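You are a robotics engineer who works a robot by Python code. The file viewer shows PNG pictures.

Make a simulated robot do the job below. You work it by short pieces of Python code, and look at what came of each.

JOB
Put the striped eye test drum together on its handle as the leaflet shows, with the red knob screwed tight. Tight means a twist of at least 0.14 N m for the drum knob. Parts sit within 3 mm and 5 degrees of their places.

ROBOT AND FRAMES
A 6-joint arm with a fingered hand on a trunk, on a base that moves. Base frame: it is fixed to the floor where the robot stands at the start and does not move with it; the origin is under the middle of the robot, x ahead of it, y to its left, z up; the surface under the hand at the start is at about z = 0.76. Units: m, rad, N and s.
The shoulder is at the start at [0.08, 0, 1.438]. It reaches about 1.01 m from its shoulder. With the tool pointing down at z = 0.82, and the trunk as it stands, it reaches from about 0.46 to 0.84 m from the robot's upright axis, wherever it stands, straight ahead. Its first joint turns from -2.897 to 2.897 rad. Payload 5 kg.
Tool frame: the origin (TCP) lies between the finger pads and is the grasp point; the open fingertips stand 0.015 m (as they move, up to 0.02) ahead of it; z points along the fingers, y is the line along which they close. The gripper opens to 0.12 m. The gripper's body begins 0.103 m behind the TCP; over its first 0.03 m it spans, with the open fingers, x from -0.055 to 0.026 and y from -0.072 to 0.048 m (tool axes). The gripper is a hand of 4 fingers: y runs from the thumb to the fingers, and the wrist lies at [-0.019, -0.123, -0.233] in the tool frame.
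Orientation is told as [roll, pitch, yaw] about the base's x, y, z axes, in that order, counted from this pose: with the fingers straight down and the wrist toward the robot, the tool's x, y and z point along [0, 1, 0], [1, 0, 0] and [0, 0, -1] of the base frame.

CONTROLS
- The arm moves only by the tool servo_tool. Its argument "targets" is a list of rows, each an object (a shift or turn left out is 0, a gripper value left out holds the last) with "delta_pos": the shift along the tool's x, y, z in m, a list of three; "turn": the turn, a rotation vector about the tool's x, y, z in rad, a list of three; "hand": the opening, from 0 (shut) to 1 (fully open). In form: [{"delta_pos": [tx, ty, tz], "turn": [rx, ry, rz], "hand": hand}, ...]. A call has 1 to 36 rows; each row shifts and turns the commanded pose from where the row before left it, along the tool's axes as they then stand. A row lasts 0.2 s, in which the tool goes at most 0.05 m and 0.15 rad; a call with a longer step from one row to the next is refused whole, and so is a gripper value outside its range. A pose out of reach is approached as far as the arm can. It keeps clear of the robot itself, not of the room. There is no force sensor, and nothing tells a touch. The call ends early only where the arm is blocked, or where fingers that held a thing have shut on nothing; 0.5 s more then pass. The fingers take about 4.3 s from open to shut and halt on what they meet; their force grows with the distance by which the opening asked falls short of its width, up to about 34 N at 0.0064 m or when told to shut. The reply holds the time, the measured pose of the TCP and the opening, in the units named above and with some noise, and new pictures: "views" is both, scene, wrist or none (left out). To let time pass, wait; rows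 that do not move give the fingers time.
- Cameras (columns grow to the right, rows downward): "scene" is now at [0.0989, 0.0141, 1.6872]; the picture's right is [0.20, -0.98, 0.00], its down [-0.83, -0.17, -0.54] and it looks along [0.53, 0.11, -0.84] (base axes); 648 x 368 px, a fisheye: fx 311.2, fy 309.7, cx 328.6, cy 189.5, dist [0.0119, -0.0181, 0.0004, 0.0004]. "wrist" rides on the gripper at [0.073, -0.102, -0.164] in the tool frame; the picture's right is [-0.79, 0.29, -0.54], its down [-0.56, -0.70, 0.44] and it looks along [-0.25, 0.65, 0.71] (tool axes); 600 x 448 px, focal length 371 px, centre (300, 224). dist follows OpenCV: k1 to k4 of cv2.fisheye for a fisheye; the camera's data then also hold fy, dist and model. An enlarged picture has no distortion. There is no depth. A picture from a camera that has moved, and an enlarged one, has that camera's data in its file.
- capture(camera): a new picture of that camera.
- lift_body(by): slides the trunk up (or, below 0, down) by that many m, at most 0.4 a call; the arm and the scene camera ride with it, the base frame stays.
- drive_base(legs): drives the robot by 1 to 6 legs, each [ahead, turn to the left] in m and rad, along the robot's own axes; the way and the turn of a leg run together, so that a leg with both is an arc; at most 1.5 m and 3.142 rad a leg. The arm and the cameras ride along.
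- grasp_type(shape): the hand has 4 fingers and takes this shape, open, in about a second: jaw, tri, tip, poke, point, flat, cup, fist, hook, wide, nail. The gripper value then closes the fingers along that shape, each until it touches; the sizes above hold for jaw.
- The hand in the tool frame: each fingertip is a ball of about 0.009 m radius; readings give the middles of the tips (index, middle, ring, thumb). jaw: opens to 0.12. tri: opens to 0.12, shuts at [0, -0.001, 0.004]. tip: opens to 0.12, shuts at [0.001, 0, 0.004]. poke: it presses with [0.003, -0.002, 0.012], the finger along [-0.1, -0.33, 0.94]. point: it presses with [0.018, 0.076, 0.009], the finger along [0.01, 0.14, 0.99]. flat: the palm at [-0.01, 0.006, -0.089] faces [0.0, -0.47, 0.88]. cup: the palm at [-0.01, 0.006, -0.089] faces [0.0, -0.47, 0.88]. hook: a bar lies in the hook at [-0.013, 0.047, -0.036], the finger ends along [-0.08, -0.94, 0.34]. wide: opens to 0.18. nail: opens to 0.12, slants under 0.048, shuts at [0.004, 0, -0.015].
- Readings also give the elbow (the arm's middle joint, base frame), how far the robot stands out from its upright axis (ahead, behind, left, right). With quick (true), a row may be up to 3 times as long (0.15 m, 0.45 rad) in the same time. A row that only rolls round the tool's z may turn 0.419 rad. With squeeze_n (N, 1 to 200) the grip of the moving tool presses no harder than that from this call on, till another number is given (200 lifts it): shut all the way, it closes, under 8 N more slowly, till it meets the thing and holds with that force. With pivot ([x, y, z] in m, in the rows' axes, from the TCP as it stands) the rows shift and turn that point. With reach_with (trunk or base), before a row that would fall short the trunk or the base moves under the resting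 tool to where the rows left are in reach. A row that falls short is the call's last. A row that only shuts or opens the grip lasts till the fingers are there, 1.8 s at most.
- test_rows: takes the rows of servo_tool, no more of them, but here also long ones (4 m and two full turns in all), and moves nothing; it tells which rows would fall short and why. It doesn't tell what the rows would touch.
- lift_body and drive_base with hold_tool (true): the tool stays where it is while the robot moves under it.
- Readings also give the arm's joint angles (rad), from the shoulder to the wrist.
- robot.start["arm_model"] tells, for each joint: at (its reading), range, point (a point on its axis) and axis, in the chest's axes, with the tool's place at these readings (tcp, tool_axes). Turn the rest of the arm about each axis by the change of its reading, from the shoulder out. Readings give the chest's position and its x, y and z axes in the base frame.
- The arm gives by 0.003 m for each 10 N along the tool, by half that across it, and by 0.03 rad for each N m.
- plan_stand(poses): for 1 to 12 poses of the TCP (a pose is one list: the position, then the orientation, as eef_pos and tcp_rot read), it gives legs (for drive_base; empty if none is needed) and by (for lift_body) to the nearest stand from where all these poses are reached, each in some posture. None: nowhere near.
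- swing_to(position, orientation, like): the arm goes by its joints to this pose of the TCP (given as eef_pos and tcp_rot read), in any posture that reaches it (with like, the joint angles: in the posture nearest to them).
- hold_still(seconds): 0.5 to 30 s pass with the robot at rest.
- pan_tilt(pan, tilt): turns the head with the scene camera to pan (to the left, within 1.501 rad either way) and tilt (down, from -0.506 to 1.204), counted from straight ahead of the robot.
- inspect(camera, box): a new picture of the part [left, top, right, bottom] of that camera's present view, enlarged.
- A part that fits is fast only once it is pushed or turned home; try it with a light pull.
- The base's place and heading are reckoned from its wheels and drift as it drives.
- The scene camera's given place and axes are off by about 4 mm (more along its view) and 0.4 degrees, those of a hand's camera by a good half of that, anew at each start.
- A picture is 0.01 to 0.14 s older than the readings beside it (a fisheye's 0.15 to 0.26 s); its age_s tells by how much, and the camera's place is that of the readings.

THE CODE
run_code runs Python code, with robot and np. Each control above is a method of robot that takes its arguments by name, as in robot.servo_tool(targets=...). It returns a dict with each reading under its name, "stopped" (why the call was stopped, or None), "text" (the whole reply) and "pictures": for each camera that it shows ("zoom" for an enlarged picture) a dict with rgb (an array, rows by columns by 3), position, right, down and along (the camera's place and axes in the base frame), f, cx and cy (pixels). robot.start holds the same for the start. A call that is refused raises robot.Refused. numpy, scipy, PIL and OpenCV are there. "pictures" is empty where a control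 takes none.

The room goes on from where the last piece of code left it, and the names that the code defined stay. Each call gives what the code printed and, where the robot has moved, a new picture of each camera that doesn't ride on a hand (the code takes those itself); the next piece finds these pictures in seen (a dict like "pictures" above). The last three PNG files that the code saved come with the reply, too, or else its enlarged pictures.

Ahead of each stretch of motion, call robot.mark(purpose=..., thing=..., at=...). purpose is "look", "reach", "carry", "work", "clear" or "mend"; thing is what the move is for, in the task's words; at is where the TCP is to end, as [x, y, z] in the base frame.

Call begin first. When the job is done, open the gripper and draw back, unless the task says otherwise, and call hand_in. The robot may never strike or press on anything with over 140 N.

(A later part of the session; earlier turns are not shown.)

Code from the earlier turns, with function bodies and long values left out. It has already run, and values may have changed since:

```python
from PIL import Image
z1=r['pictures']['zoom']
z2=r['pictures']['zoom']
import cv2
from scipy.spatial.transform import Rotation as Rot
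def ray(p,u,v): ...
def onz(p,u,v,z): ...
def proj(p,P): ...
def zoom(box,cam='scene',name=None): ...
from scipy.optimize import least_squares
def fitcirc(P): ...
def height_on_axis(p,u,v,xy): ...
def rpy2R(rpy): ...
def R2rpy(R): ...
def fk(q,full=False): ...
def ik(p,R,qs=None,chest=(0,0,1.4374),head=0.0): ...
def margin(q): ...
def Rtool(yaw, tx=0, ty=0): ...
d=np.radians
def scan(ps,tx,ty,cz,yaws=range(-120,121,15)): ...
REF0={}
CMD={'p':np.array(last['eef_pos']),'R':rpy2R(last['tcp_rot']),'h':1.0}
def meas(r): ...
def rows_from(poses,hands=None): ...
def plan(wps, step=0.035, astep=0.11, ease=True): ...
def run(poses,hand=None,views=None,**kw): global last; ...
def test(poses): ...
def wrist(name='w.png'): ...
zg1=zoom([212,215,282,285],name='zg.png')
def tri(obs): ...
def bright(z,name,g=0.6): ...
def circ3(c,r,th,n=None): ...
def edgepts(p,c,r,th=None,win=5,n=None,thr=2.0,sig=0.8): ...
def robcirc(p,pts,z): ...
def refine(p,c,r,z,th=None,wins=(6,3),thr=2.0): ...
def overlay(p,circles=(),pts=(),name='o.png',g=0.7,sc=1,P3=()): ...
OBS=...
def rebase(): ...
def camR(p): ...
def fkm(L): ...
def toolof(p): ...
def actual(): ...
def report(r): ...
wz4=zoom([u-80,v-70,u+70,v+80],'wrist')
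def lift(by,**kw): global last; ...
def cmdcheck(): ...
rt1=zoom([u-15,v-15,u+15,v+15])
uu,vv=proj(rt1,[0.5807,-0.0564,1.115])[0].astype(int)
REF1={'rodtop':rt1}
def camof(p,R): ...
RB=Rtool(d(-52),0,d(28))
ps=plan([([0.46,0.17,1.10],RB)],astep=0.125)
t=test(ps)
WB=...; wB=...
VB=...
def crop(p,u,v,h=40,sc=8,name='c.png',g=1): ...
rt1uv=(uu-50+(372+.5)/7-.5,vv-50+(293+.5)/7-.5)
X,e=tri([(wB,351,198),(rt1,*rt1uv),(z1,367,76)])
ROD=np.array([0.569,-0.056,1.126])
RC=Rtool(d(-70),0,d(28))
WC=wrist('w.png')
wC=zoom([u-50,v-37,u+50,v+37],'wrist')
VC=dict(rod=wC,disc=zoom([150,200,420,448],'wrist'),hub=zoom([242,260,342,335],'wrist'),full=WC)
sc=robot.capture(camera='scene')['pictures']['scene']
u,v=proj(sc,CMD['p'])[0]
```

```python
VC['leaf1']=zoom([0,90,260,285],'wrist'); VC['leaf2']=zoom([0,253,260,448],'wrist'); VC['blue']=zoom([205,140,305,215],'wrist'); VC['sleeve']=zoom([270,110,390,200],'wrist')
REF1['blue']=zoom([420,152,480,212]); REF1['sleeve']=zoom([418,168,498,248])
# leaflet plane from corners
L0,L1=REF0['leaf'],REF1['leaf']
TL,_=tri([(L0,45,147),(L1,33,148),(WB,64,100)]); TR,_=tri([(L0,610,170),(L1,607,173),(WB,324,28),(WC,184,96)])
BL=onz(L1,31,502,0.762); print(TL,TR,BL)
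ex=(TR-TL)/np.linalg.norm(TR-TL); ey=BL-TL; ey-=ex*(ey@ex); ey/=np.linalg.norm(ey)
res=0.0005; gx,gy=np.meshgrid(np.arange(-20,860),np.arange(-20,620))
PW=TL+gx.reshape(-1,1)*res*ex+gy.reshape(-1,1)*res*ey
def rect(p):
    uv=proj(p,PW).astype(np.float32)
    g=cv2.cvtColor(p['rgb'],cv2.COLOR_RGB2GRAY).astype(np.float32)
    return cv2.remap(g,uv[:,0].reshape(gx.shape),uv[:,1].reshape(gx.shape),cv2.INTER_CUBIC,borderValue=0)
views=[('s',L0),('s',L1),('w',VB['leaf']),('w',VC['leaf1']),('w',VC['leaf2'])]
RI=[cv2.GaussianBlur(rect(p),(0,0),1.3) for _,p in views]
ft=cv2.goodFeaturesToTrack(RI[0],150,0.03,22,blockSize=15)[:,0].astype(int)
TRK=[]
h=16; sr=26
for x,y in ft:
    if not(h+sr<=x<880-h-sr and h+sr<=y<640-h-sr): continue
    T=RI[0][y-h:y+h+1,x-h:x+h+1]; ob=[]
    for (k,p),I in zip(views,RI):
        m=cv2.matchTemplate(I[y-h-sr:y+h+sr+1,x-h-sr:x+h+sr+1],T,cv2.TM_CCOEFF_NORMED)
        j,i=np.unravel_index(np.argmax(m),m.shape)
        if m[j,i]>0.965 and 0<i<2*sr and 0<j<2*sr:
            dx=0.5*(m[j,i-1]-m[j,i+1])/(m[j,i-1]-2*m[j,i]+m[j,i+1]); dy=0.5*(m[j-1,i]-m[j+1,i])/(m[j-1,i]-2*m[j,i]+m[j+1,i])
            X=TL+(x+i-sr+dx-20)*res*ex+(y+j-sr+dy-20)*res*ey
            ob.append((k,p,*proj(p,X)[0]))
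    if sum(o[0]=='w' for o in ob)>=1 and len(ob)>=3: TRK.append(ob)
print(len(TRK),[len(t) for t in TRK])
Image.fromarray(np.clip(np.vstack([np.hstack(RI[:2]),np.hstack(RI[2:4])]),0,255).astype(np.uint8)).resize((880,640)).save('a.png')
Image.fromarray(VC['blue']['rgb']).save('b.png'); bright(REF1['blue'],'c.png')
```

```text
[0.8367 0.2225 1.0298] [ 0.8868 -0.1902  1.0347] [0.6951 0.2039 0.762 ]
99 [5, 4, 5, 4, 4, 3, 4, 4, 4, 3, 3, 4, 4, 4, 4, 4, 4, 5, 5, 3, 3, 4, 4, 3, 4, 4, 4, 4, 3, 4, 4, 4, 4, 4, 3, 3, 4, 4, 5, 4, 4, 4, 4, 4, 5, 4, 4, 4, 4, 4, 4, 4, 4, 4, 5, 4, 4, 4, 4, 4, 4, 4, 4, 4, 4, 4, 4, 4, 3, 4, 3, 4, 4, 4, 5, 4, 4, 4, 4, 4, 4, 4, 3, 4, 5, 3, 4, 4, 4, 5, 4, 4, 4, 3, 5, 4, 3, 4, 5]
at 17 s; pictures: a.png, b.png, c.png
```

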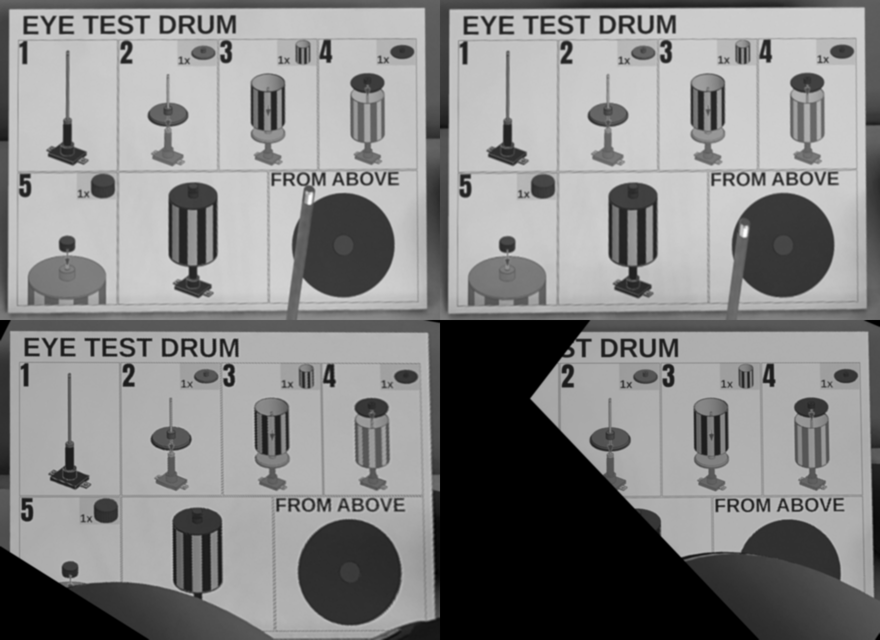

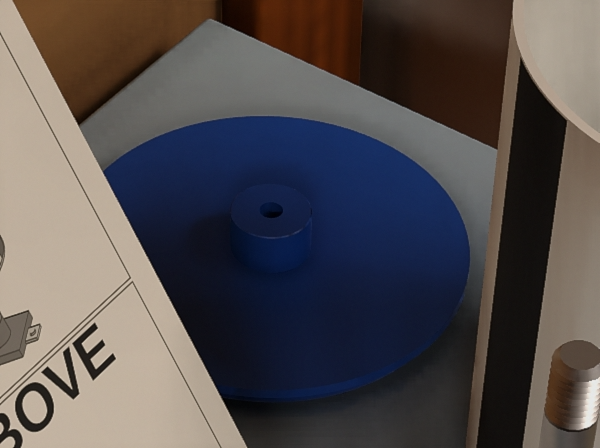

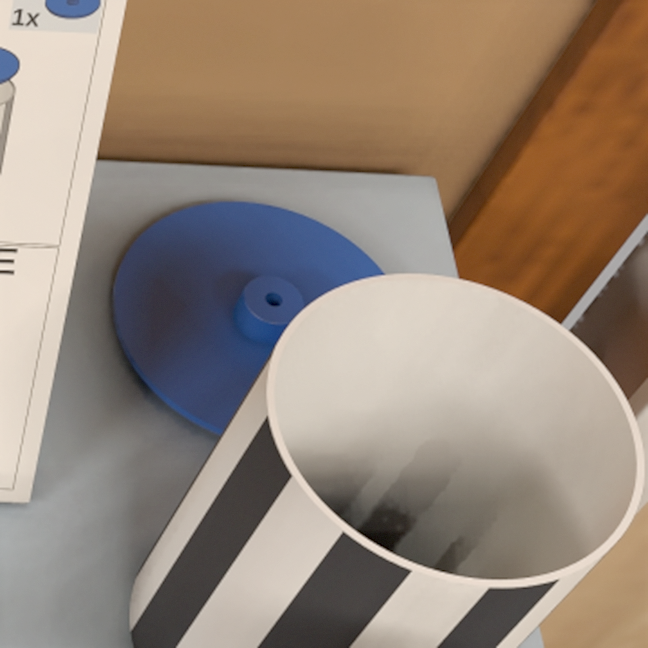

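```python
def centre_px(p,u,v,z,r,wins=(3,2),thr=1.0):
    c,rr,e,pts=refine(p,onz(p,u,v,z),r,z,wins=wins,thr=thr); uv=proj(p,np.r_[c,z])[0]
    print('  ',np.round(uv,1),round(rr*1000,2),round(e*1000,3)); return uv
NT={}
NT['rod']=[('w',wB,*centre_px(wB,353,197,1.127,0.003)),('w',wC,*centre_px(wC,299,214,1.127,0.003)),('s',rt1,*rt1uv),('s',z1,367,76)]
NT['blue']=[('w',VB['blue'],*centre_px(VB['blue'],196,196,0.79,0.0044)),('w',VC['blue'],*centre_px(VC['blue'],271,210,0.79,0.0044)),('s',z2,*centre_px(z2,307,305,0.79,0.0044)),('s',REF1['blue'],*centre_px(REF1['blue'],273,299,0.79,0.0044))]
NT['grey']=[('w',OBS[k]['p'],*proj(OBS[k]['p'],OBS[k]['c'])[0]) for k in('g1','g2','g3')]+[('s',zg1,*centre_px(zg1,333,225.5,0.795,0.0044))]
NT['cornFR']=[('w',VB['blue'],161,38),('w',VC['blue'],210,18),('s',z2,477,183),('s',REF1['blue'],437,177)]
def corr(p,x):
    # x: rotvec(3), shift(3) in camera axes, focal scale
    U,_,Vt=np.linalg.svd(camR(p)); C0=U@Vt; C=C0@Rot.from_rotvec(x[:3]).as_matrix()
    q=dict(p); q.update(position=p['position']+C0@x[3:6],right=C[:,0],down=C[:,1],along=C[:,2],f=p['f']*(1+x[6]))
    if 'fy' in p: q['fy']=p['fy']*(1+x[6])
    return q
def ba(tracks,wts,fs=0.004,x0=None):
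    pri=np.array([.005]*3+[.003,.003,.006,fs]+[.003]*3+[.002,.002,.003,fs])
    def f(x,ret=False):
        cache={}; out=[]; Xs=[]
        for ob,wt in zip(tracks,wts):
            o=[]
            for k,p,u,v in ob:
                if id(p) not in cache: cache[id(p)]=corr(p,x[:7] if k=='s' else x[7:])
                o.append(ray(cache[id(p)],u,v))
            A=np.zeros((3,3)); b=np.zeros(3); Ms=[]
            for (k,*_),(oo,dd) in zip(ob,o):
                M=(np.eye(3)-np.outer(dd,dd))/(0.00025 if k=='s' else 0.00012); A+=M.T@M; b+=M.T@M@oo; Ms.append(M)
            X=np.linalg.solve(A,b); Xs.append(X)
            out+= [wt*M@(X-oo) for M,(oo,dd) in zip(Ms,o)]
        if ret: return Xs
        return np.r_[np.concatenate(out),x/pri]
    s=least_squares(f,np.zeros(14) if x0 is None else x0,x_scale=pri,loss='soft_l1',f_scale=2)
    sd=np.sqrt(np.diag(np.linalg.inv(s.jac.T@s.jac)))
    return s.x,sd,f(s.x,True),np.sqrt(np.mean(s.fun**2))
for fs in (1e-5,0.005):
    x,sd,Xs,rms=ba(list(NT.values())+TRK,[1,.7,1,.3]+[.6]*len(TRK),fs)
    print('rms',rms,'\nscene',x[:7]*1000,sd[:7]*1000,'\nwrist',x[7:]*1000,sd[7:]*1000)
    for (k,ob),X in zip(NT.items(),Xs): print(k,X,tri([(corr(p,x[:7] if kk=='s' else x[7:]),u,v) for kk,p,u,v in ob])[1])
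    if fs<1e-4: xa,Xa=x,Xs
xb,Xb=x,Xs
```

```text
[353.2 197.1] 3.0 0.018
   [299.1 214.1] 3.0 0.032
   [195.2 195.7] 4.34 0.03
   [270.6 209.8] 4.34 0.04
   [306.8 305. ] 4.26 0.049
   [273.4 299. ] 4.19 0.016
   [332.4 225.6] 4.24 0.022
rms 3.5929430292388687 
scene [-3.6549  7.3682  8.9824 -4.3268  4.5921 -5.3152 -0.0001] [1.1112 0.7113 0.7615 0.6985 1.454  2.0887 0.01  ] 
wrist [-1.7482  6.3557  1.5806  2.8167 -0.6571  2.2915 -0.0002] [0.5902 1.2015 0.5356 0.5887 1.5199 1.7621 0.01  ]
rod [ 0.565  -0.0593  1.1281] [np.float64(0.25), np.float64(0.41), np.float64(0.17), np.float64(0.46)]
blue [ 0.8609 -0.3301  0.7974] [np.float64(0.48), np.float64(0.18), np.float64(0.11), np.float64(0.64)]
grey [0.4151 0.3453 0.7922] [np.float64(0.27), np.float64(0.66), np.float64(1.8), np.float64(1.99)]
cornFR [ 0.9821 -0.4287  0.7663] [np.float64(0.55), np.float64(0.33), np.float64(0.39), np.float64(0.93)]
rms 3.5917072536999086 
scene [ -2.8834   5.2063   7.8093  -2.5911   3.8289   3.1375 -10.5785] [1.1197 0.9134 0.8356 0.8229 1.4896 3.4161 3.2693] 
wrist [-1.4894  4.1172  1.5204  2.6701 -1.6871  1.9541 -1.7778] [0.5929 1.3099 0.5505 0.576  1.5917 1.8688 1.0879]
rod [ 0.5661 -0.0589  1.1292] [np.float64(0.19), np.float64(0.41), np.float64(0.26), np.float64(0.62)]
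blue [ 0.8641 -0.3305  0.7972] [np.float64(0.54), np.float64(0.19), np.float64(0.19), np.float64(0.62)]
grey [0.4142 0.3453 0.7949] [np.float64(0.24), np.float64(0.61), np.float64(1.45), np.float64(1.59)]
cornFR [ 0.9865 -0.4297  0.7657] [np.float64(0.66), np.float64(0.38), np.float64(0.44), np.float64(0.92)]
at 17 s; pictures: none, as the robot has not moved
```

```python
x=xa
res_={i:[] for i in range(len(views))}; vid={id(p):i for i,(k,p) in enumerate(views)}
bad=[]
for n,(ob,X) in enumerate(zip(TRK,Xa[4:])):
    for k,p,u,v in ob:
        q=corr(p,x[:7] if k=='s' else x[7:]); e=(np.array([u,v])-proj(q,X)[0])/q['f']*((X-q['position'])@q['along'])*1000
        res_[vid[id(p)]].append(np.r_[u,v,e])
        if np.linalg.norm(e)>1.0: bad.append(n)
print(sorted(set(bad)))
ims=[]
for i,v in res_.items():
    v=np.array(v); print(i,len(v),np.median(v[:,2:],0),np.median(abs(v[:,2:]),0),abs(v[:,2:]).max(0))
    im=views[i][1]['rgb'].copy()
    for a in v: cv2.arrowedLine(im,(int(a[0]),int(a[1])),(int(a[0]+a[2]*60),int(a[1]+a[3]*60)),(255,0,0),1)
    ims.append(im[100:548,:600] if im.shape[0]>448 else im)
Image.fromarray(np.vstack([np.hstack(ims[:2]),np.hstack(ims[2:4])])).save('a.png')
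```

```text
[0, 2, 8, 17, 18, 38, 78, 84, 94]
0 99 [-0.0128 -0.172 ] [0.0563 0.1902] [7.7885 5.2332]
1 99 [0.0824 0.1397] [0.1248 0.1467] [7.6744 6.7908]
2 96 [-0.0274 -0.0061] [0.0517 0.0414] [3.6495 3.1225]
3 65 [ 0.0117 -0.0173] [0.0566 0.0762] [5.1066 7.2507]
4 34 [0.1235 0.0513] [0.1644 0.0628] [12.7494 10.2471]
at 17 s; pictures: a.png
```

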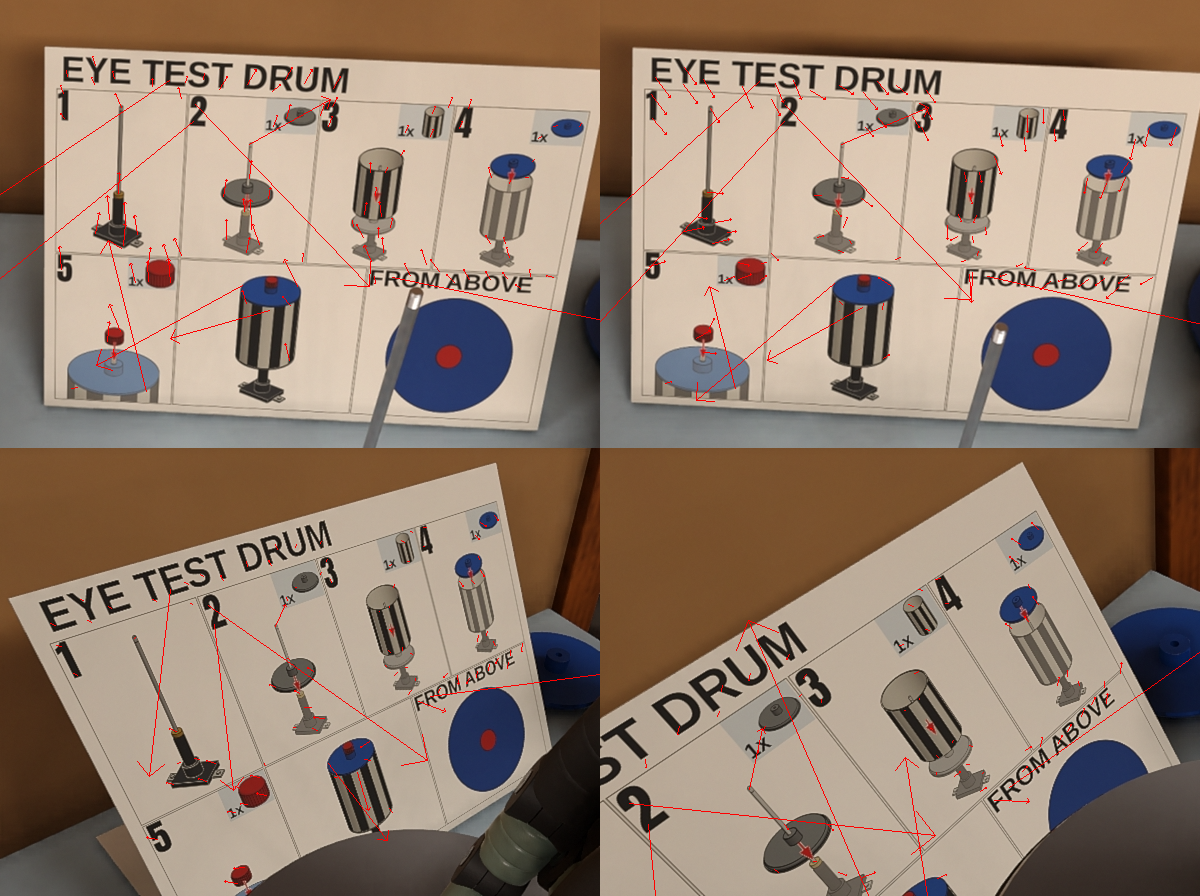

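```python
TRK=[t for n,t in enumerate(TRK) if n not in set(bad)]
def corr(p,x,dx=None):
    U,_,Vt=np.linalg.svd(camR(p)); C0=U@Vt
    y=np.array(x[:6]) if dx is None else x[:6]+dx
    C=C0@Rot.from_rotvec(y[:3]).as_matrix()
    q=dict(p); q.update(position=p['position']+C0@y[3:6],right=C[:,0],down=C[:,1],along=C[:,2],f=p['f']*(1+x[6]),cx=p['cx']+x[7],cy=p['cy']+x[7])
    if 'fy' in p: q['fy']=p['fy']*(1+x[6])
    return q
def pkey(k,p): return (k,)+tuple(np.round(p['position'],4))
def ba(tracks,wts,fs=1e-5,pn=1e-5):
    keys=sorted({pkey(k,p) for ob in tracks for k,p,u,v in ob}); ki={k:i for i,k in enumerate(keys)}
    pics={id(p):(k,p) for ob in tracks for k,p,u,v in ob}; pi={k:i for i,k in enumerate(pics)}
    pri=np.array([.005]*3+[.003,.003,.006,fs,.5]+[.003]*3+[.002,.002,.003,fs,.5]+([2*pn]*3+[pn]*3)*len(keys))
    O=np.array([(n,pi[id(p)],u,v,wt/(0.00015 if k=='s' else 0.0001)) for n,(ob,wt) in enumerate(zip(tracks,wts)) for k,p,u,v in ob])
    ti,ci=O[:,0].astype(int),O[:,1].astype(int); wv=O[:,4]
    def f(x,ret=False):
        Q=[corr(p,x[:8] if k=='s' else x[8:16],x[16+6*ki[pkey(k,p)]:][:6]) for k,p in pics.values()]
        C=np.array([camR(q) for q in Q])[ci]; o=np.array([q['position'] for q in Q])[ci]; K=np.array([(q['f'],q['cx'],q['cy']) for q in Q])[ci]
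        dd=np.einsum('nij,nj->ni',C,np.c_[(O[:,2]-K[:,1])/K[:,0],(O[:,3]-K[:,2])/K[:,0],np.ones(len(O))]); dd/=np.linalg.norm(dd,axis=1)[:,None]
        M=(np.eye(3)-dd[:,:,None]*dd[:,None,:]); A=np.zeros((len(tracks),3,3)); b=np.zeros((len(tracks),3))
        np.add.at(A,ti,M*wv[:,None,None]**2); np.add.at(b,ti,np.einsum('nij,nj->ni',M,o)*wv[:,None]**2)
        X=np.linalg.solve(A,b[:,:,None])[:,:,0]; e=np.einsum('nij,nj->ni',M,X[ti]-o)
        if ret: return X,[np.round(1000*np.linalg.norm(e[ti==n],axis=1),2) for n in range(len(tracks))]
        return np.r_[(e*wv[:,None]).ravel(),x/pri]
    s=least_squares(f,np.zeros(len(pri)),x_scale=pri,loss='soft_l1',f_scale=2)
    sd=np.sqrt(np.diag(np.linalg.inv(s.jac.T@s.jac)))
    return s.x,sd,*f(s.x,True),np.sqrt(np.mean(s.fun**2))
SOL={}
for fs,pn in ((1e-5,3e-5),(0.005,3e-5),(1e-5,3e-4),(0.005,3e-4)):
    x,sd,Xs,es,rms=ba(list(NT.values())+TRK,[1,.7,1,.3]+[.8]*len(TRK),fs,pn); SOL[fs,pn]=(x,Xs)
    print('==',fs,pn,'rms',rms,'\nscene',(x[:8]*1000).round(1),(sd[:8]*1000).round(1),'\nwrist',(x[8:16]*1000).round(1),(sd[8:16]*1000).round(1))
    for k,X,e in zip(NT,Xs,es): print(k,X,e)
print((x[16:].reshape(-1,6)*1000).round(2))
```

```text
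== 1e-05 3e-05 rms 0.5518700555213907 
scene [  -8.7    6.2   10.7   -4.1    0.    -3.6   -0.  -249.9] [  0.9   0.8   0.7   0.8   1.4   2.1   0.  387.4] 
wrist [  -5.9    6.8    1.1   -0.9   -0.3    6.4    0.  -276. ] [  0.6   1.    0.6   0.4   1.6   1.8   0.  184.4]
rod [ 0.5688 -0.059   1.1228] [0.18 0.13 0.3  0.25]
blue [ 0.8652 -0.3314  0.7879] [0.15 0.19 0.13 0.2 ]
grey [0.4129 0.3469 0.7902] [0.24 0.41 0.61 0.21]
cornFR [ 0.9872 -0.4307  0.7559] [0.27 0.35 0.27 0.54]
== 0.005 3e-05 rms 0.5292120079712226 
scene [  -7.7    4.8   10.    -2.7   -0.     3.5   -9.5 -144.6] [  0.9   1.    0.8   0.9   1.4   2.6   2.  386. ] 
wrist [  -5.4    4.9    1.3   -0.6   -1.1    5.1    0.7 -214. ] [  0.6   1.1   0.6   0.4   1.6   1.9   0.8 183.2]
rod [ 0.5694 -0.0589  1.1239] [0.14 0.18 0.3  0.48]
blue [ 0.8683 -0.3327  0.7872] [0.14 0.21 0.07 0.15]
grey [0.4124 0.3468 0.7924] [0.17 0.42 0.53 0.13]
cornFR [ 0.9914 -0.4328  0.7545] [0.27 0.4  0.17 0.55]
== 1e-05 0.0003 rms 0.25268333802211046 
scene [  -5.     1.7    5.5   -1.3    1.1   -3.6   -0.  -375. ] [  1.6   1.7   2.3   1.5   1.7   2.6   0.  411.4] 
wrist [  -3.3    0.7   -1.2    0.4   -1.4    4.    -0.  -365. ] [  1.6   2.    1.9   0.9   1.6   2.    0.  187.3]
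rod [ 0.5692 -0.0573  1.1263] [0.06 0.06 0.29 0.26]
blue [ 0.8663 -0.3254  0.7946] [0.09 0.11 0.13 0.04]
grey [0.412  0.346  0.7948] [0.01 0.03 0.04 0.01]
cornFR [ 0.988  -0.4232  0.7633] [0.18 0.24 0.19 0.35]
== 0.005 0.0003 rms 0.2501125857721065 
scene [  -4.8    1.6    5.5   -1.     1.1   -2.7   -2.  -304. ] [  1.6   1.7   2.3   1.5   1.7   3.1   2.9 408.1] 
wrist [  -3.1    0.6   -0.9    0.3   -1.5    4.1   -1.1 -359.8] [  1.6   2.    1.9   0.9   1.6   2.1   1.2 187.1]
rod [ 0.5694 -0.0575  1.1265] [0.06 0.05 0.3  0.27]
blue [ 0.867  -0.3261  0.7945] [0.08 0.11 0.13 0.04]
grey [0.4119 0.3461 0.7953] [0.01 0.03 0.04 0.02]
cornFR [ 0.989  -0.424   0.7632] [0.17 0.22 0.21 0.34]
[[ 0.11  0.22 -0.01  0.05 -0.02  0.02]
 [-0.32 -0.17 -0.12  0.11 -0.17  0.33]
 [-0.29 -0.22  0.1  -0.03  0.05  0.02]
 [ 0.45  0.19  0.1  -0.15  0.16 -0.4 ]
 [-0.26  0.06 -0.02  0.07  0.37 -0.06]
 [ 0.3  -0.05  0.06 -0.06 -0.32  0.08]
 [ 0.45  0.27 -0.67  0.21 -0.17  0.17]
 [ 0.07 -0.09  0.06 -0.07 -0.05 -0.  ]
 [-0.75 -0.16  0.48 -0.14  0.15 -0.14]]
at 17 s; pictures: none, as the robot has not moved
```

```python
XC,XS=SOL[1e-5,3e-4]
def cw(p,x=None): return corr(p,(XC if x is None else x)[8:16])
def cs(p,x=None): return corr(p,(XC if x is None else x)[:8])
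ROD=XS[0].copy(); zt=XS[2][2]
for k in('g1','g2','g3','g4'):
    p=cw(OBS[k]['p']); c,rr,e,_=refine(p,XS[2][:2],0.0044,zt,wins=(10,4,2)); print(k,c,rr,e)
c4=c
p=cw(OBS['g4full']['p'])
# polar unwrap round the rim
def unwrap(p,c,z,r0=0.064,r1=0.084,name='a.png',n=None,g=0.5):
    th=np.radians(np.arange(0,360,0.4)); rs=np.arange(r0,r1,0.0001)
    uv=np.array([proj(p,circ3(np.r_[c[:2],z],r_,th,n)) for r_ in rs]).astype(np.float32)
    im=cv2.remap(p['rgb'],uv[...,0],uv[...,1],cv2.INTER_CUBIC); return (255*(im/255.)**g).astype(np.uint8)
ims=[unwrap(p,c4,zt-dz) for dz in (0.020,0.022,0.030,0.034)]
Image.fromarray(np.vstack(ims)).save('a.png')
bright(OBS['g4full']['p'],'b.png',0.5); bright(VC['disc'],'c.png',0.5)
```

```text
g1 [0.4121 0.3459] 0.004351862698339956 3.455909974156221e-07
g2 [0.4119 0.3456] 0.004360266135318816 3.49634732568771e-07
g3 [0.4122 0.3466] 0.004383503639088116 1.307214311680252e-06
g4 [0.4117 0.3453] 0.004340782519003411 1.0316594384524903e-06
at 17 s; pictures: a.png, b.png, c.png
```

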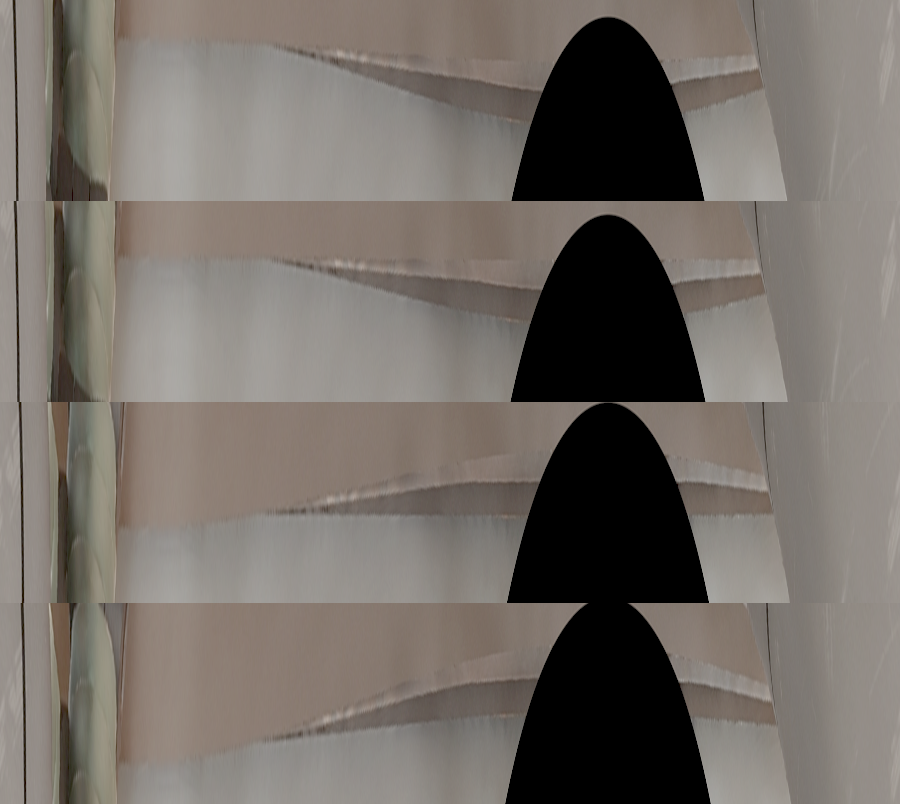

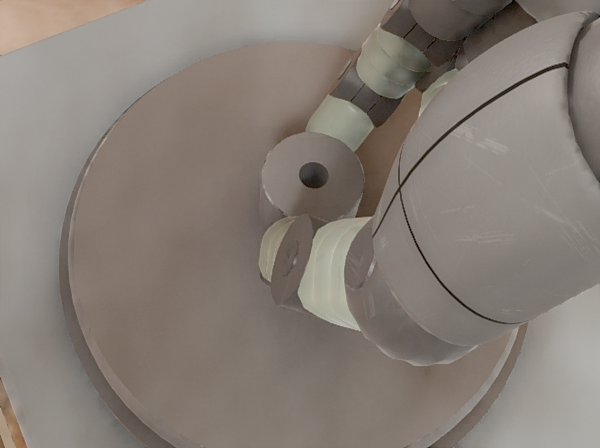

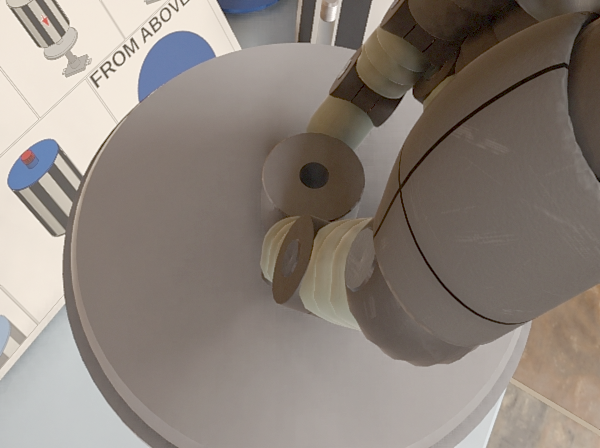

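```python
def axis_of(n): return Rot.from_rotvec([n[0],n[1],0]).apply([0,0,1.])
def fitpose(items,c0,n0=(0,0),wins=(6,3,2),verbose=True,fixn=False):
    # items: (pic, dz, r, thetas); c = centre of the reference face, n = tilt rotvec xy
    x=np.r_[c0,n0]
    for w_ in wins:
        E=[]
        for p,dz,r_,th in items:
            pts=edgepts(p,x[:3]+dz*axis_of(x[3:]),r_,th,w_*max(1,p['f']/1400),n=x[3:],thr=1.5)
            E.append(np.array([ray(p,u,v)[1] for u,v in pts]))
        def f(y,sep=False):
            a=axis_of(y[3:]); out=[]
            for (p,dz,r_,th),D in zip(items,E):
                if len(D)==0: continue
                c=y[:3]+dz*a; o=p['position']; P=o+D*((c-o)@a/(D@a))[:,None]
                out.append(np.linalg.norm(P-c,axis=1)-r_)
            if sep: return out
            return np.r_[np.concatenate(out),(y[3:]-n0)*(10 if fixn else 0)]
        x=least_squares(f,x,loss='cauchy',f_scale=0.0001,x_scale=[1e-3]*3+[.02]*2).x
    if verbose: print('c',x[:3],'tilt deg',np.degrees(x[3:]).round(2),'res mm',[(len(o),round(1000*np.median(o),3),round(1000*np.median(abs(o)),3)) for o in f(x,True)])
    return x
def arc(a,b,st=2): return np.radians(np.arange(a,b,st))
def grey_items(pd,ph,yaw):
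    o=yaw-45
    return [(ph,0,0.00435,arc(0,360,6)),(pd,-0.022,0.0699,arc(52+o,105+o,1)),(pd,-0.0305,0.0753,np.r_[arc(140+o,205+o,1),arc(285+o,303+o,1)])]
x4=fitpose(grey_items(cw(OBS['g4full']['p']),cw(wz4),45),np.r_[c4,zt])
tp4,tR4=toolof(wz4); hub_t=tR4.T@(x4[:3]-tp4); print('in tool',hub_t,tR4.T@axis_of(x4[3:]))
for V,yaw in ((VB,-52),(VC,-70)):
    tp,tR=toolof(V['disc']); xx=fitpose(grey_items(cw(V['disc']),cw(V['hub']),yaw),tp+tR@hub_t)
    print('in tool',tR.T@(xx[:3]-tp),tR.T@axis_of(xx[3:]))
a_=axis_of(xx[3:])
cl=[(xx[:3],.00435,xx[3:]),(xx[:3]-.022*a_,.0699,xx[3:]),(xx[:3]-.0305*a_,.0753,xx[3:])]
overlay(cw(VC['disc']),cl,name='a.png',sc=1.5); overlay(cs(VC['scene']),cl[1:],P3=[ROD],name='b.png',sc=1.5)
```

```text
c [0.4117 0.3453 0.7949] tilt deg [0.   0.07] res mm [(60, np.float64(-0.001), np.float64(0.001)), (53, np.float64(-0.007), np.float64(0.128)), (83, np.float64(-0.001), np.float64(0.062))]
in tool [ 0.0048  0.0009 -0.0036] [ 0.463  -0.002  -0.8864]
c [0.462  0.174  1.1054] tilt deg [0.35 0.49] res mm [(60, np.float64(0.029), np.float64(0.03)), (53, np.float64(0.004), np.float64(0.005)), (83, np.float64(0.003), np.float64(0.054))]
in tool [ 0.005   0.0012 -0.0032] [ 0.473   0.0111 -0.881 ]
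c [0.5044 0.0466 1.1763] tilt deg [-0.42  0.48] res mm [(60, np.float64(0.009), np.float64(0.009)), (53, np.float64(0.001), np.float64(0.002)), (82, np.float64(0.002), np.float64(0.059))]
in tool [ 0.0045  0.0011 -0.0033] [ 0.4799 -0.0035 -0.8773]
at 17 s; pictures: a.png, b.png
```

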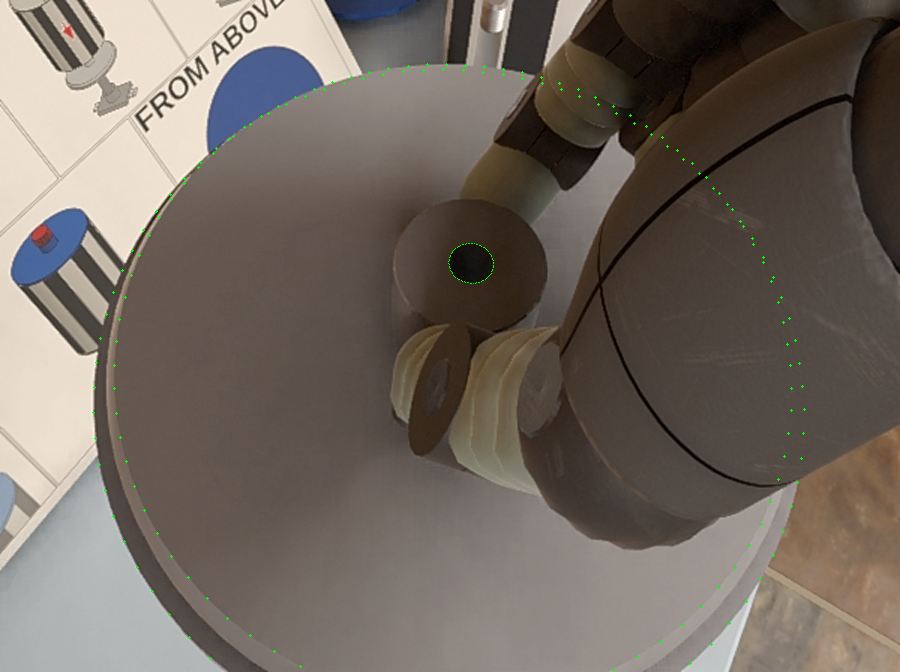

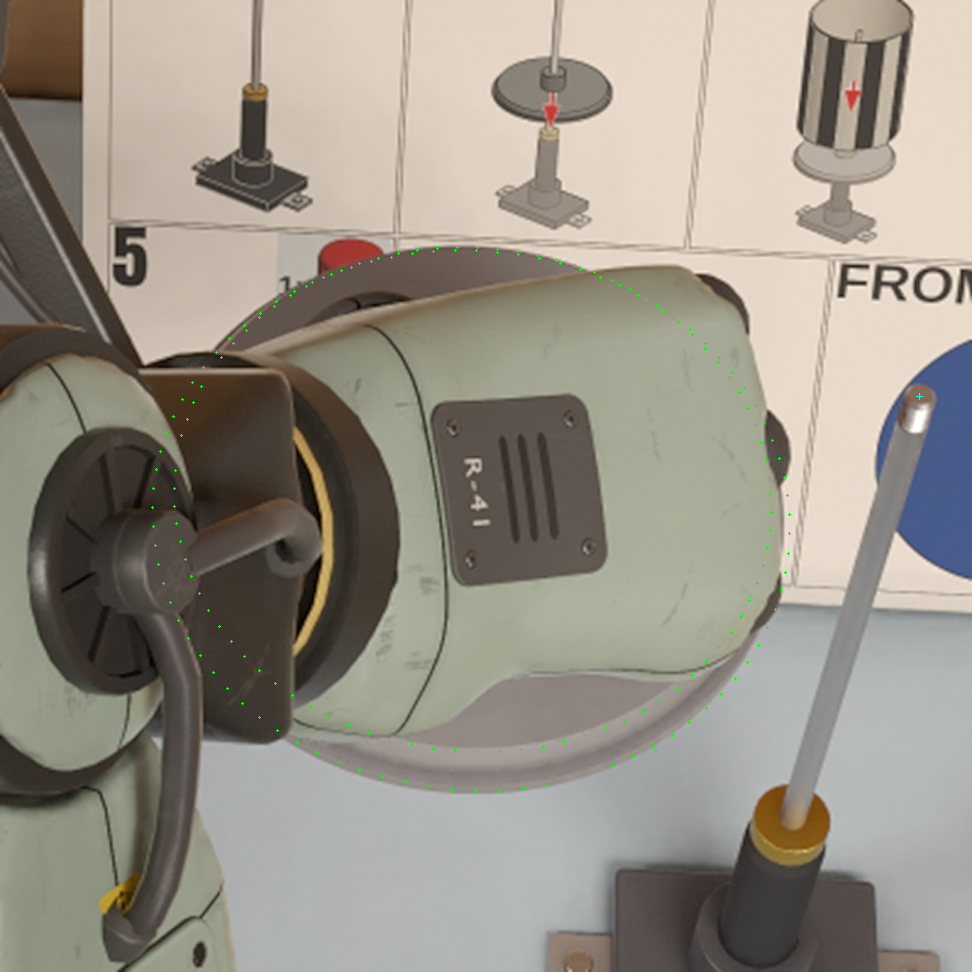

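```python
tp,tR=toolof(VC['disc'])
ax_t=tR.T@axis_of(xx[3:]); ent_t=tR.T@(xx[:3]-0.031*axis_of(xx[3:])-tp)
def level(R,ax_t):
    a=R@ax_t; v=np.cross(a,[0,0,1.]); return Rot.from_rotvec(v).as_matrix()@R
RD=level(RC,ax_t)
pD=ROD+[0,0,0.007]-RD@ent_t; print(pD)
r=run(plan([(pD+[-0.012,0.018,0.003],RD),(pD+[0,-0.001,0],RD)],step=0.025))
def look_grey(yaw=-70,save=True):
    V=dict(disc=zoom([150,200,420,448],'wrist'),hub=zoom([242,260,342,335],'wrist'))
    tp,tR=toolof(V['disc']); it=grey_items(cw(V['disc']),cw(V['hub']),yaw); xx=fitpose(it,tp+tR@hub_t)
    a_=axis_of(xx[3:]); print('wrist: entry-rod mm',((xx[:3]-0.031*a_-ROD)*1000).round(2),'in tool',tR.T@(xx[:3]-tp),tR.T@a_)
    sc=robot.capture(camera='scene')['pictures']['scene']; u,v=proj(cs(sc),xx[:3]-0.03*a_)[0]
    V['scene']=zoom([u-40,v-36,u+40,v+44]); V['x']=xx; V['it']=it
    cl=[(xx[:3],.00435,xx[3:]),(xx[:3]-.022*a_,.0699,xx[3:]),(xx[:3]-.0305*a_,.0753,xx[3:])]
    if save: overlay(cw(V['disc']),cl,name='a.png',g=0.55); overlay(cs(V['scene']),cl[1:],P3=[ROD,ROD-[0,0,.15],ROD-[0,0,.22]],name='b.png',sc=1.5)
    return V
VD=look_grey()
WD=wrist('w.png')
```

```text
[ 0.5666 -0.0571  1.1593]
t 18.6 stopped None pos [ 0.5662 -0.0565  1.1606] err mm [-0.4  1.6  1.3] rot err deg [-0.14  0.03 -0.09] w 0.0246
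  q [-0.045, 0.031, 0.0, 2.302, -0.48, -1.662, 1.225] chest [0.0014, -0.0001, 1.555] tips [[0.0009, 0.022, 0.0047], [-0.011, -0.002, -0.0689], [-0.0331, -0.0054, -0.0782], [-0.0001, -0.0214, 0.0028]]
c [ 0.5691 -0.0566  1.1657] tilt deg [ 0.41 -0.33] res mm [(60, np.float64(0.01), np.float64(0.011)), (53, np.float64(0.005), np.float64(0.007)), (83, np.float64(-0.002), np.float64(0.003))]
wrist: entry-rod mm [0.01 0.87 8.4 ] in tool [ 0.0048  0.0011 -0.0033] [ 0.4718  0.0033 -0.8817]
at 19 s; pictures: scene, a.png, b.png, w.png
```

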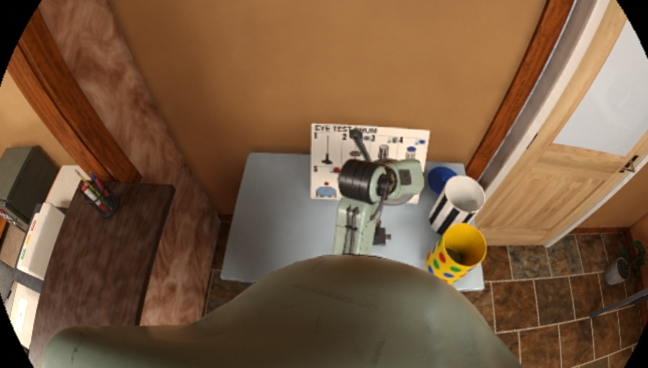

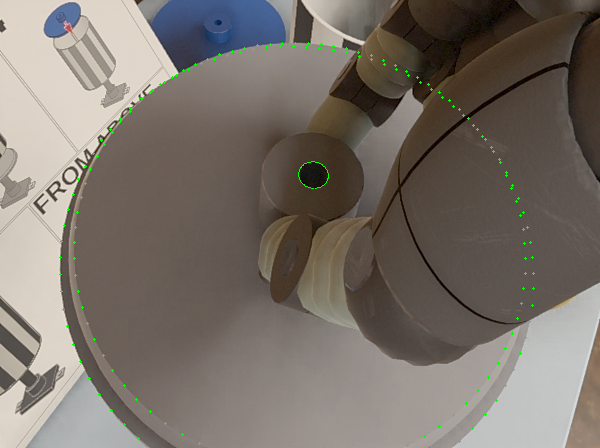

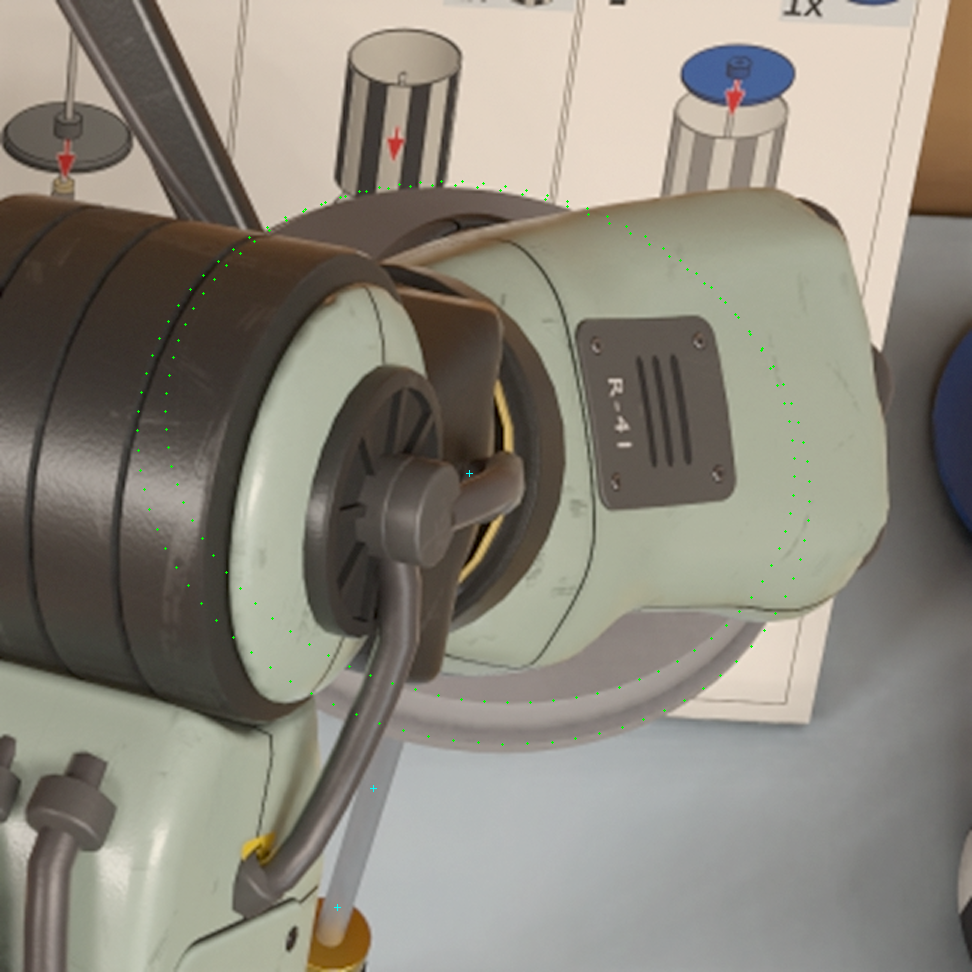

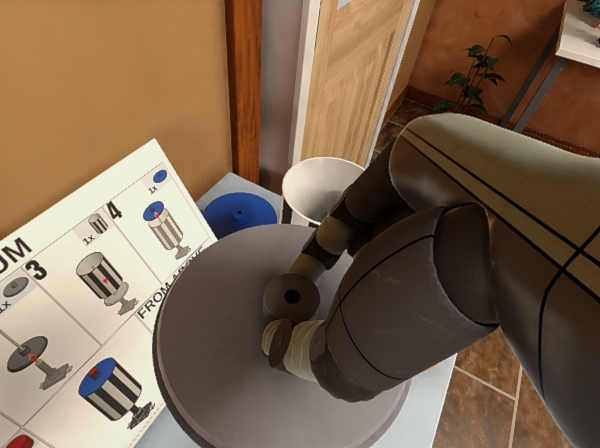

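```python
LX=XS[len(NT):len(NT)+len(TRK)].copy()
cen=LX.mean(0); U,S_,Vt=np.linalg.svd(LX-cen); nrm=Vt[2]; print('plane rms mm',1000*S_[2]/np.sqrt(len(LX)))
lex=ex-nrm*(ex@nrm); lex/=np.linalg.norm(lex); ley=np.cross(nrm,lex)
def patch(p,X,h,g=None):
    a,b=np.meshgrid(np.arange(-h,h+1),np.arange(-h,h+1))
    uv=proj(p,X+0.0005*(a.reshape(-1,1)*lex+b.reshape(-1,1)*ley)).astype(np.float32)
    H,W=p['rgb'].shape[:2]
    if uv.min()<1 or uv[:,0].max()>W-2 or uv[:,1].max()>H-2: return None
    if g is None: g=cv2.cvtColor(p['rgb'],cv2.COLOR_RGB2GRAY).astype(np.float32)
    return cv2.GaussianBlur(cv2.remap(g,uv[:,0].reshape(a.shape),uv[:,1].reshape(a.shape),cv2.INTER_CUBIC),(0,0),1.3)[3:-3,3:-3]
L0c=cs(L0); TPL=[]
for t in TRK:
    o,dd=ray(L0c,t[0][2],t[0][3]); X=o+dd*((cen-o)@nrm)/(dd@nrm); TPL.append((X,patch(L0c,X,19)))
def match(k,p,sr=9):
    q=cw(p) if k=='w' else cs(p); g=cv2.cvtColor(p['rgb'],cv2.COLOR_RGB2GRAY).astype(np.float32); out={}
    for n,(X,T) in enumerate(TPL):
        I=patch(q,X,19+sr,g)
        if I is None: continue
        m=cv2.matchTemplate(I,T,cv2.TM_CCOEFF_NORMED); j,i=np.unravel_index(np.argmax(m),m.shape)
        if m[j,i]>0.97 and 0<i<2*sr and 0<j<2*sr:
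            dx=0.5*(m[j,i-1]-m[j,i+1])/(m[j,i-1]-2*m[j,i]+m[j,i+1]); dy=0.5*(m[j-1,i]-m[j+1,i])/(m[j-1,i]-2*m[j,i]+m[j+1,i])
            out[n]=(k,p,*proj(q,X+0.0005*((i-sr+dx)*lex+(j-sr+dy)*ley))[0])
    return out
def addview(k,p):
    m=match(k,p)
    for n,o in m.items(): TRK[n].append(o)
    print('added',len(m))
VD['leaf1']=zoom([0,130,240,310],'wrist'); VD['leaf2']=zoom([0,268,240,448],'wrist'); VD['blue']=zoom([190,165,290,240],'wrist')
for p in(VD['leaf1'],VD['leaf2']): addview('w',p)
for p in(VD['scene'],VC['scene']): addview('s',p)
u,v=proj(cw(VD['blue']),XS[1])[0]; NT['blue'].append(('w',VD['blue'],*centre_px(VD['blue'],u,v,0.794,0.0044,wins=(5,3,2))))
# disc centre (flange level) as seen by each camera
def disc_obs(V,xx):
    it=[(cs(V['scene']),-0.022,0.0699,arc(-20,35,1)),(cs(V['scene']),-0.0305,0.0753,arc(158,225,1))]
    p=cs(V['scene']); a_=axis_of(xx[3:]); c=xx[:3].copy()
    for w_ in (7,4,2):
        E=[np.array([ray(p,u,v)[1] for u,v in edgepts(p,c+dz*a_,r_,th,w_,n=xx[3:])]) for _,dz,r_,th in it]
        def f(y):
            out=[]
            for (_,dz,r_,th),D in zip(it,E):
                cc=np.r_[y[:2],xx[2]]+dz*a_; o=p['position']; P=o+D*((cc-o)@a_/(D@a_))[:,None]; out.append(np.linalg.norm(P-cc,axis=1)-r_-y[2])
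            return np.concatenate(out)
        s=least_squares(f,np.r_[c[:2],0],loss='cauchy',f_scale=2e-4,x_scale=1e-3); c[:2]=s.x[:2]
    print('scene-wrist mm',((c-xx[:3])*1000).round(2),'dr',s.x[2]*1000,np.median(abs(s.fun))*1000)
    return c
tp,tR=toolof(VC['disc']); VC['x']=fitpose(grey_items(cw(VC['disc']),cw(VC['hub']),-70),tp+tR@hub_t)
cC=disc_obs(VC,VC['x']); cD=disc_obs(VD,VD['x'])
for pn in (3e-4,7e-4):
    trk=list(NT.values())+TRK
    x,sd,Xs,es,rms=ba(trk,[1,.7,1,.3]+[.8]*len(TRK),1e-5,pn); SOL[pn]=(x,Xs)
    keys=sorted({pkey(k,p) for ob in trk for k,p,u,v in ob})
    print('==',pn,'rms',rms,'\nscene',(x[:8]*1000).round(1),'\nwrist',(x[8:16]*1000).round(1),(sd[8:16]*1000).round(1))
    for k,X,e in zip(NT,Xs,es): print(k,X,e)
    for V,c in ((VC,cC),(VD,cD)):
        q0_=cw(V['disc']); q1=corr(V['disc'],x[8:16],x[16+6*keys.index(pkey('w',V['disc'])):][:6])
        e0=V['x'][:3]-0.031*axis_of(V['x'][3:]); e1=q1['position']+camR(q1)@camR(q0_).T@(e0-q0_['position'])
        s1=corr(V['scene'],x[:8],x[16+6*keys.index(pkey('s',V['scene'])):][:6]); u,v=proj(cs(V['scene']),c-0.031*axis_of(V['x'][3:]))[0]
        print('entry-rod wrist',((e1-Xs[0])*1000).round(2),'scene',((onz(s1,u,v,e1[2])-Xs[0])*1000).round(2))
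for k,dx in zip(keys,x[16:].reshape(-1,6)): print(k[0],np.array(k[1:]),(dx*1000).round(2))
```

```text
plane rms mm 0.1634293255072182
added 26
added 20
added 9
added 27
   [297.  283.1] 4.3 0.02
c [0.5044 0.0466 1.1763] tilt deg [-0.42  0.48] res mm [(60, np.float64(0.009), np.float64(0.009)), (53, np.float64(0.001), np.float64(0.002)), (82, np.float64(0.002), np.float64(0.059))]
scene-wrist mm [-0.3   1.06  0.  ] dr 0.4958551828806969 0.03813052428032102
scene-wrist mm [-2.22  1.32  0.  ] dr 0.23500279583879796 0.05640242115980548
== 0.0003 rms 0.3028002251071914 
scene [  -3.3    1.9    3.    -1.6    1.7   -6.4   -0.  -585.7] 
wrist [  -0.9   -1.    -3.     0.1   -1.2    3.3   -0.  -407.8] [  1.3   1.8   1.6   0.8   1.6   1.9   0.  157.8]
rod [ 0.5708 -0.0576  1.1265] [0.06 0.06 0.29 0.26]
blue [ 0.8707 -0.3269  0.7937] [0.04 0.05 0.23 0.14 0.05]
grey [0.4114 0.3461 0.7956] [0.01 0.03 0.04 0.01]
cornFR [ 0.9935 -0.4251  0.7625] [0.11 0.15 0.13 0.23]
entry-rod wrist [-66.01 104.87  19.6 ] scene [-66.85 105.16  19.6 ]
entry-rod wrist [-1.36  1.64  8.61] scene [-2.88  2.31  8.61]
== 0.0007 rms 0.24959940374356684 
scene [  -2.8    1.8    3.    -1.7    1.9   -6.1    0.  -628.9] 
wrist [  -0.8   -1.2   -2.5    0.3   -1.2    2.9   -0.  -400. ] [  1.9   2.2   2.2   1.3   1.6   2.2   0.  164.1]
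rod [ 0.5705 -0.0574  1.127 ] [0.05 0.05 0.18 0.17]
blue [ 0.8702 -0.3263  0.7948] [0.04 0.06 0.22 0.18 0.01]
grey [0.4113 0.3459 0.7962] [0.   0.01 0.01 0.  ]
cornFR [ 0.9927 -0.4242  0.7636] [0.12 0.16 0.14 0.23]
entry-rod wrist [-65.89 104.67  19.39] scene [-66.57 105.13  19.39]
entry-rod wrist [-1.31  1.58  8.36] scene [-2.65  2.28  8.36]
s [0.0985 0.0138 1.6873] [-0.1   0.17 -0.06  0.04  0.03  0.01]
s [0.0989 0.0141 1.6872] [-0.43 -0.33 -0.03  0.34 -0.4  -0.06]
s [0.0992 0.014  1.8046] [-0.24  0.06  0.24 -0.17 -0.1   0.73]
s [0.0992 0.0143 1.8046] [ 0.89  0.29  0.16 -0.4   0.57 -1.55]
s [0.0993 0.0139 1.8046] [-0.3  -0.05 -0.08  0.1   0.03  0.38]
w [0.3489 0.2627 0.9729] [-0.24  0.08 -0.02  0.11  0.3  -0.05]
w [0.3721 0.2439 1.0303] [ 0.36 -0.04  0.07 -0.06 -0.35  0.09]
w [0.3867 0.2459 1.2795] [ 0.42  0.38 -0.39  0.06 -0.18  0.18]
w [0.4235 0.1964 1.1398] [-0.01 -0.09  0.03 -0.06  0.   -0.02]
w [0.4549 0.1379 1.3506] [-0.99 -0.77  1.24 -0.12 -0.3  -0.17]
w [0.5184 0.034  1.34  ] [ 0.24  0.16 -1.49  0.1   0.39  0.11]
at 19 s; pictures: 105_zoom.png, 106_zoom.png, 107_zoom.png
```

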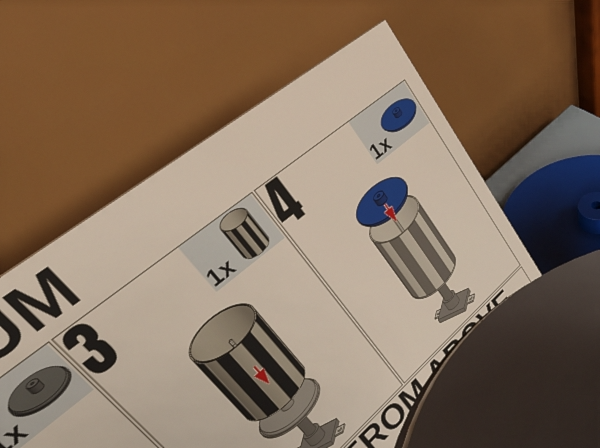

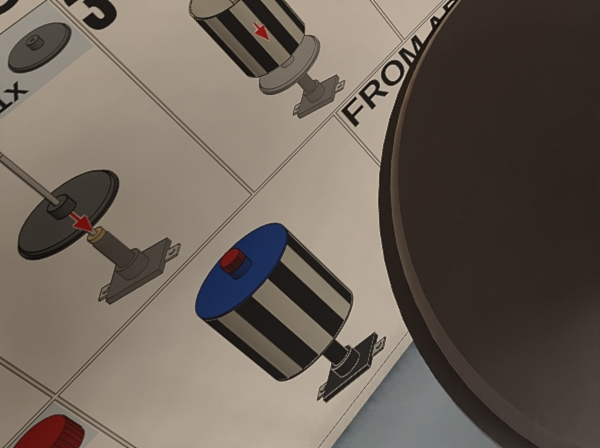

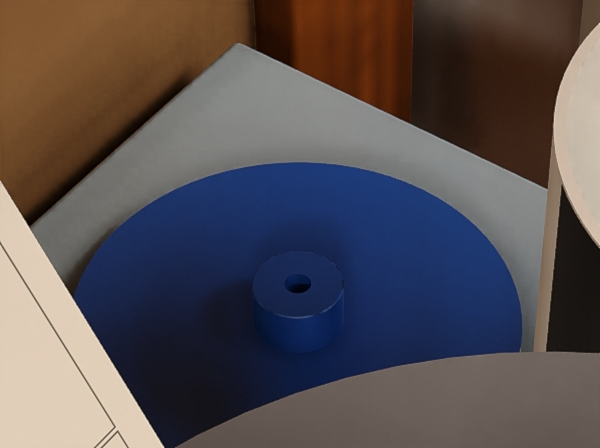

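```python
VD2=look_grey(save=True)
print(VD2['disc']['position'],VD['disc']['position'],VD2['scene']['position'],VD['scene']['position'],VD2['scene']['age_s'])
cD2=disc_obs(VD2,VD2['x'])
```

```text
c [ 0.5691 -0.0566  1.1657] tilt deg [ 0.4  -0.33] res mm [(60, np.float64(0.011), np.float64(0.012)), (53, np.float64(0.003), np.float64(0.004)), (83, np.float64(-0.002), np.float64(0.003))]
wrist: entry-rod mm [0.01 0.87 8.4 ] in tool [ 0.0048  0.0011 -0.0033] [ 0.4718  0.0032 -0.8817]
[0.5184 0.034  1.34  ] [0.5184 0.034  1.34  ] [0.0993 0.0139 1.8046] [0.0993 0.0139 1.8046] 0.164
scene-wrist mm [-2.22  1.31  0.  ] dr 0.24851400797954876 0.05874613522950943
at 19 s; pictures: a.png, b.png
```

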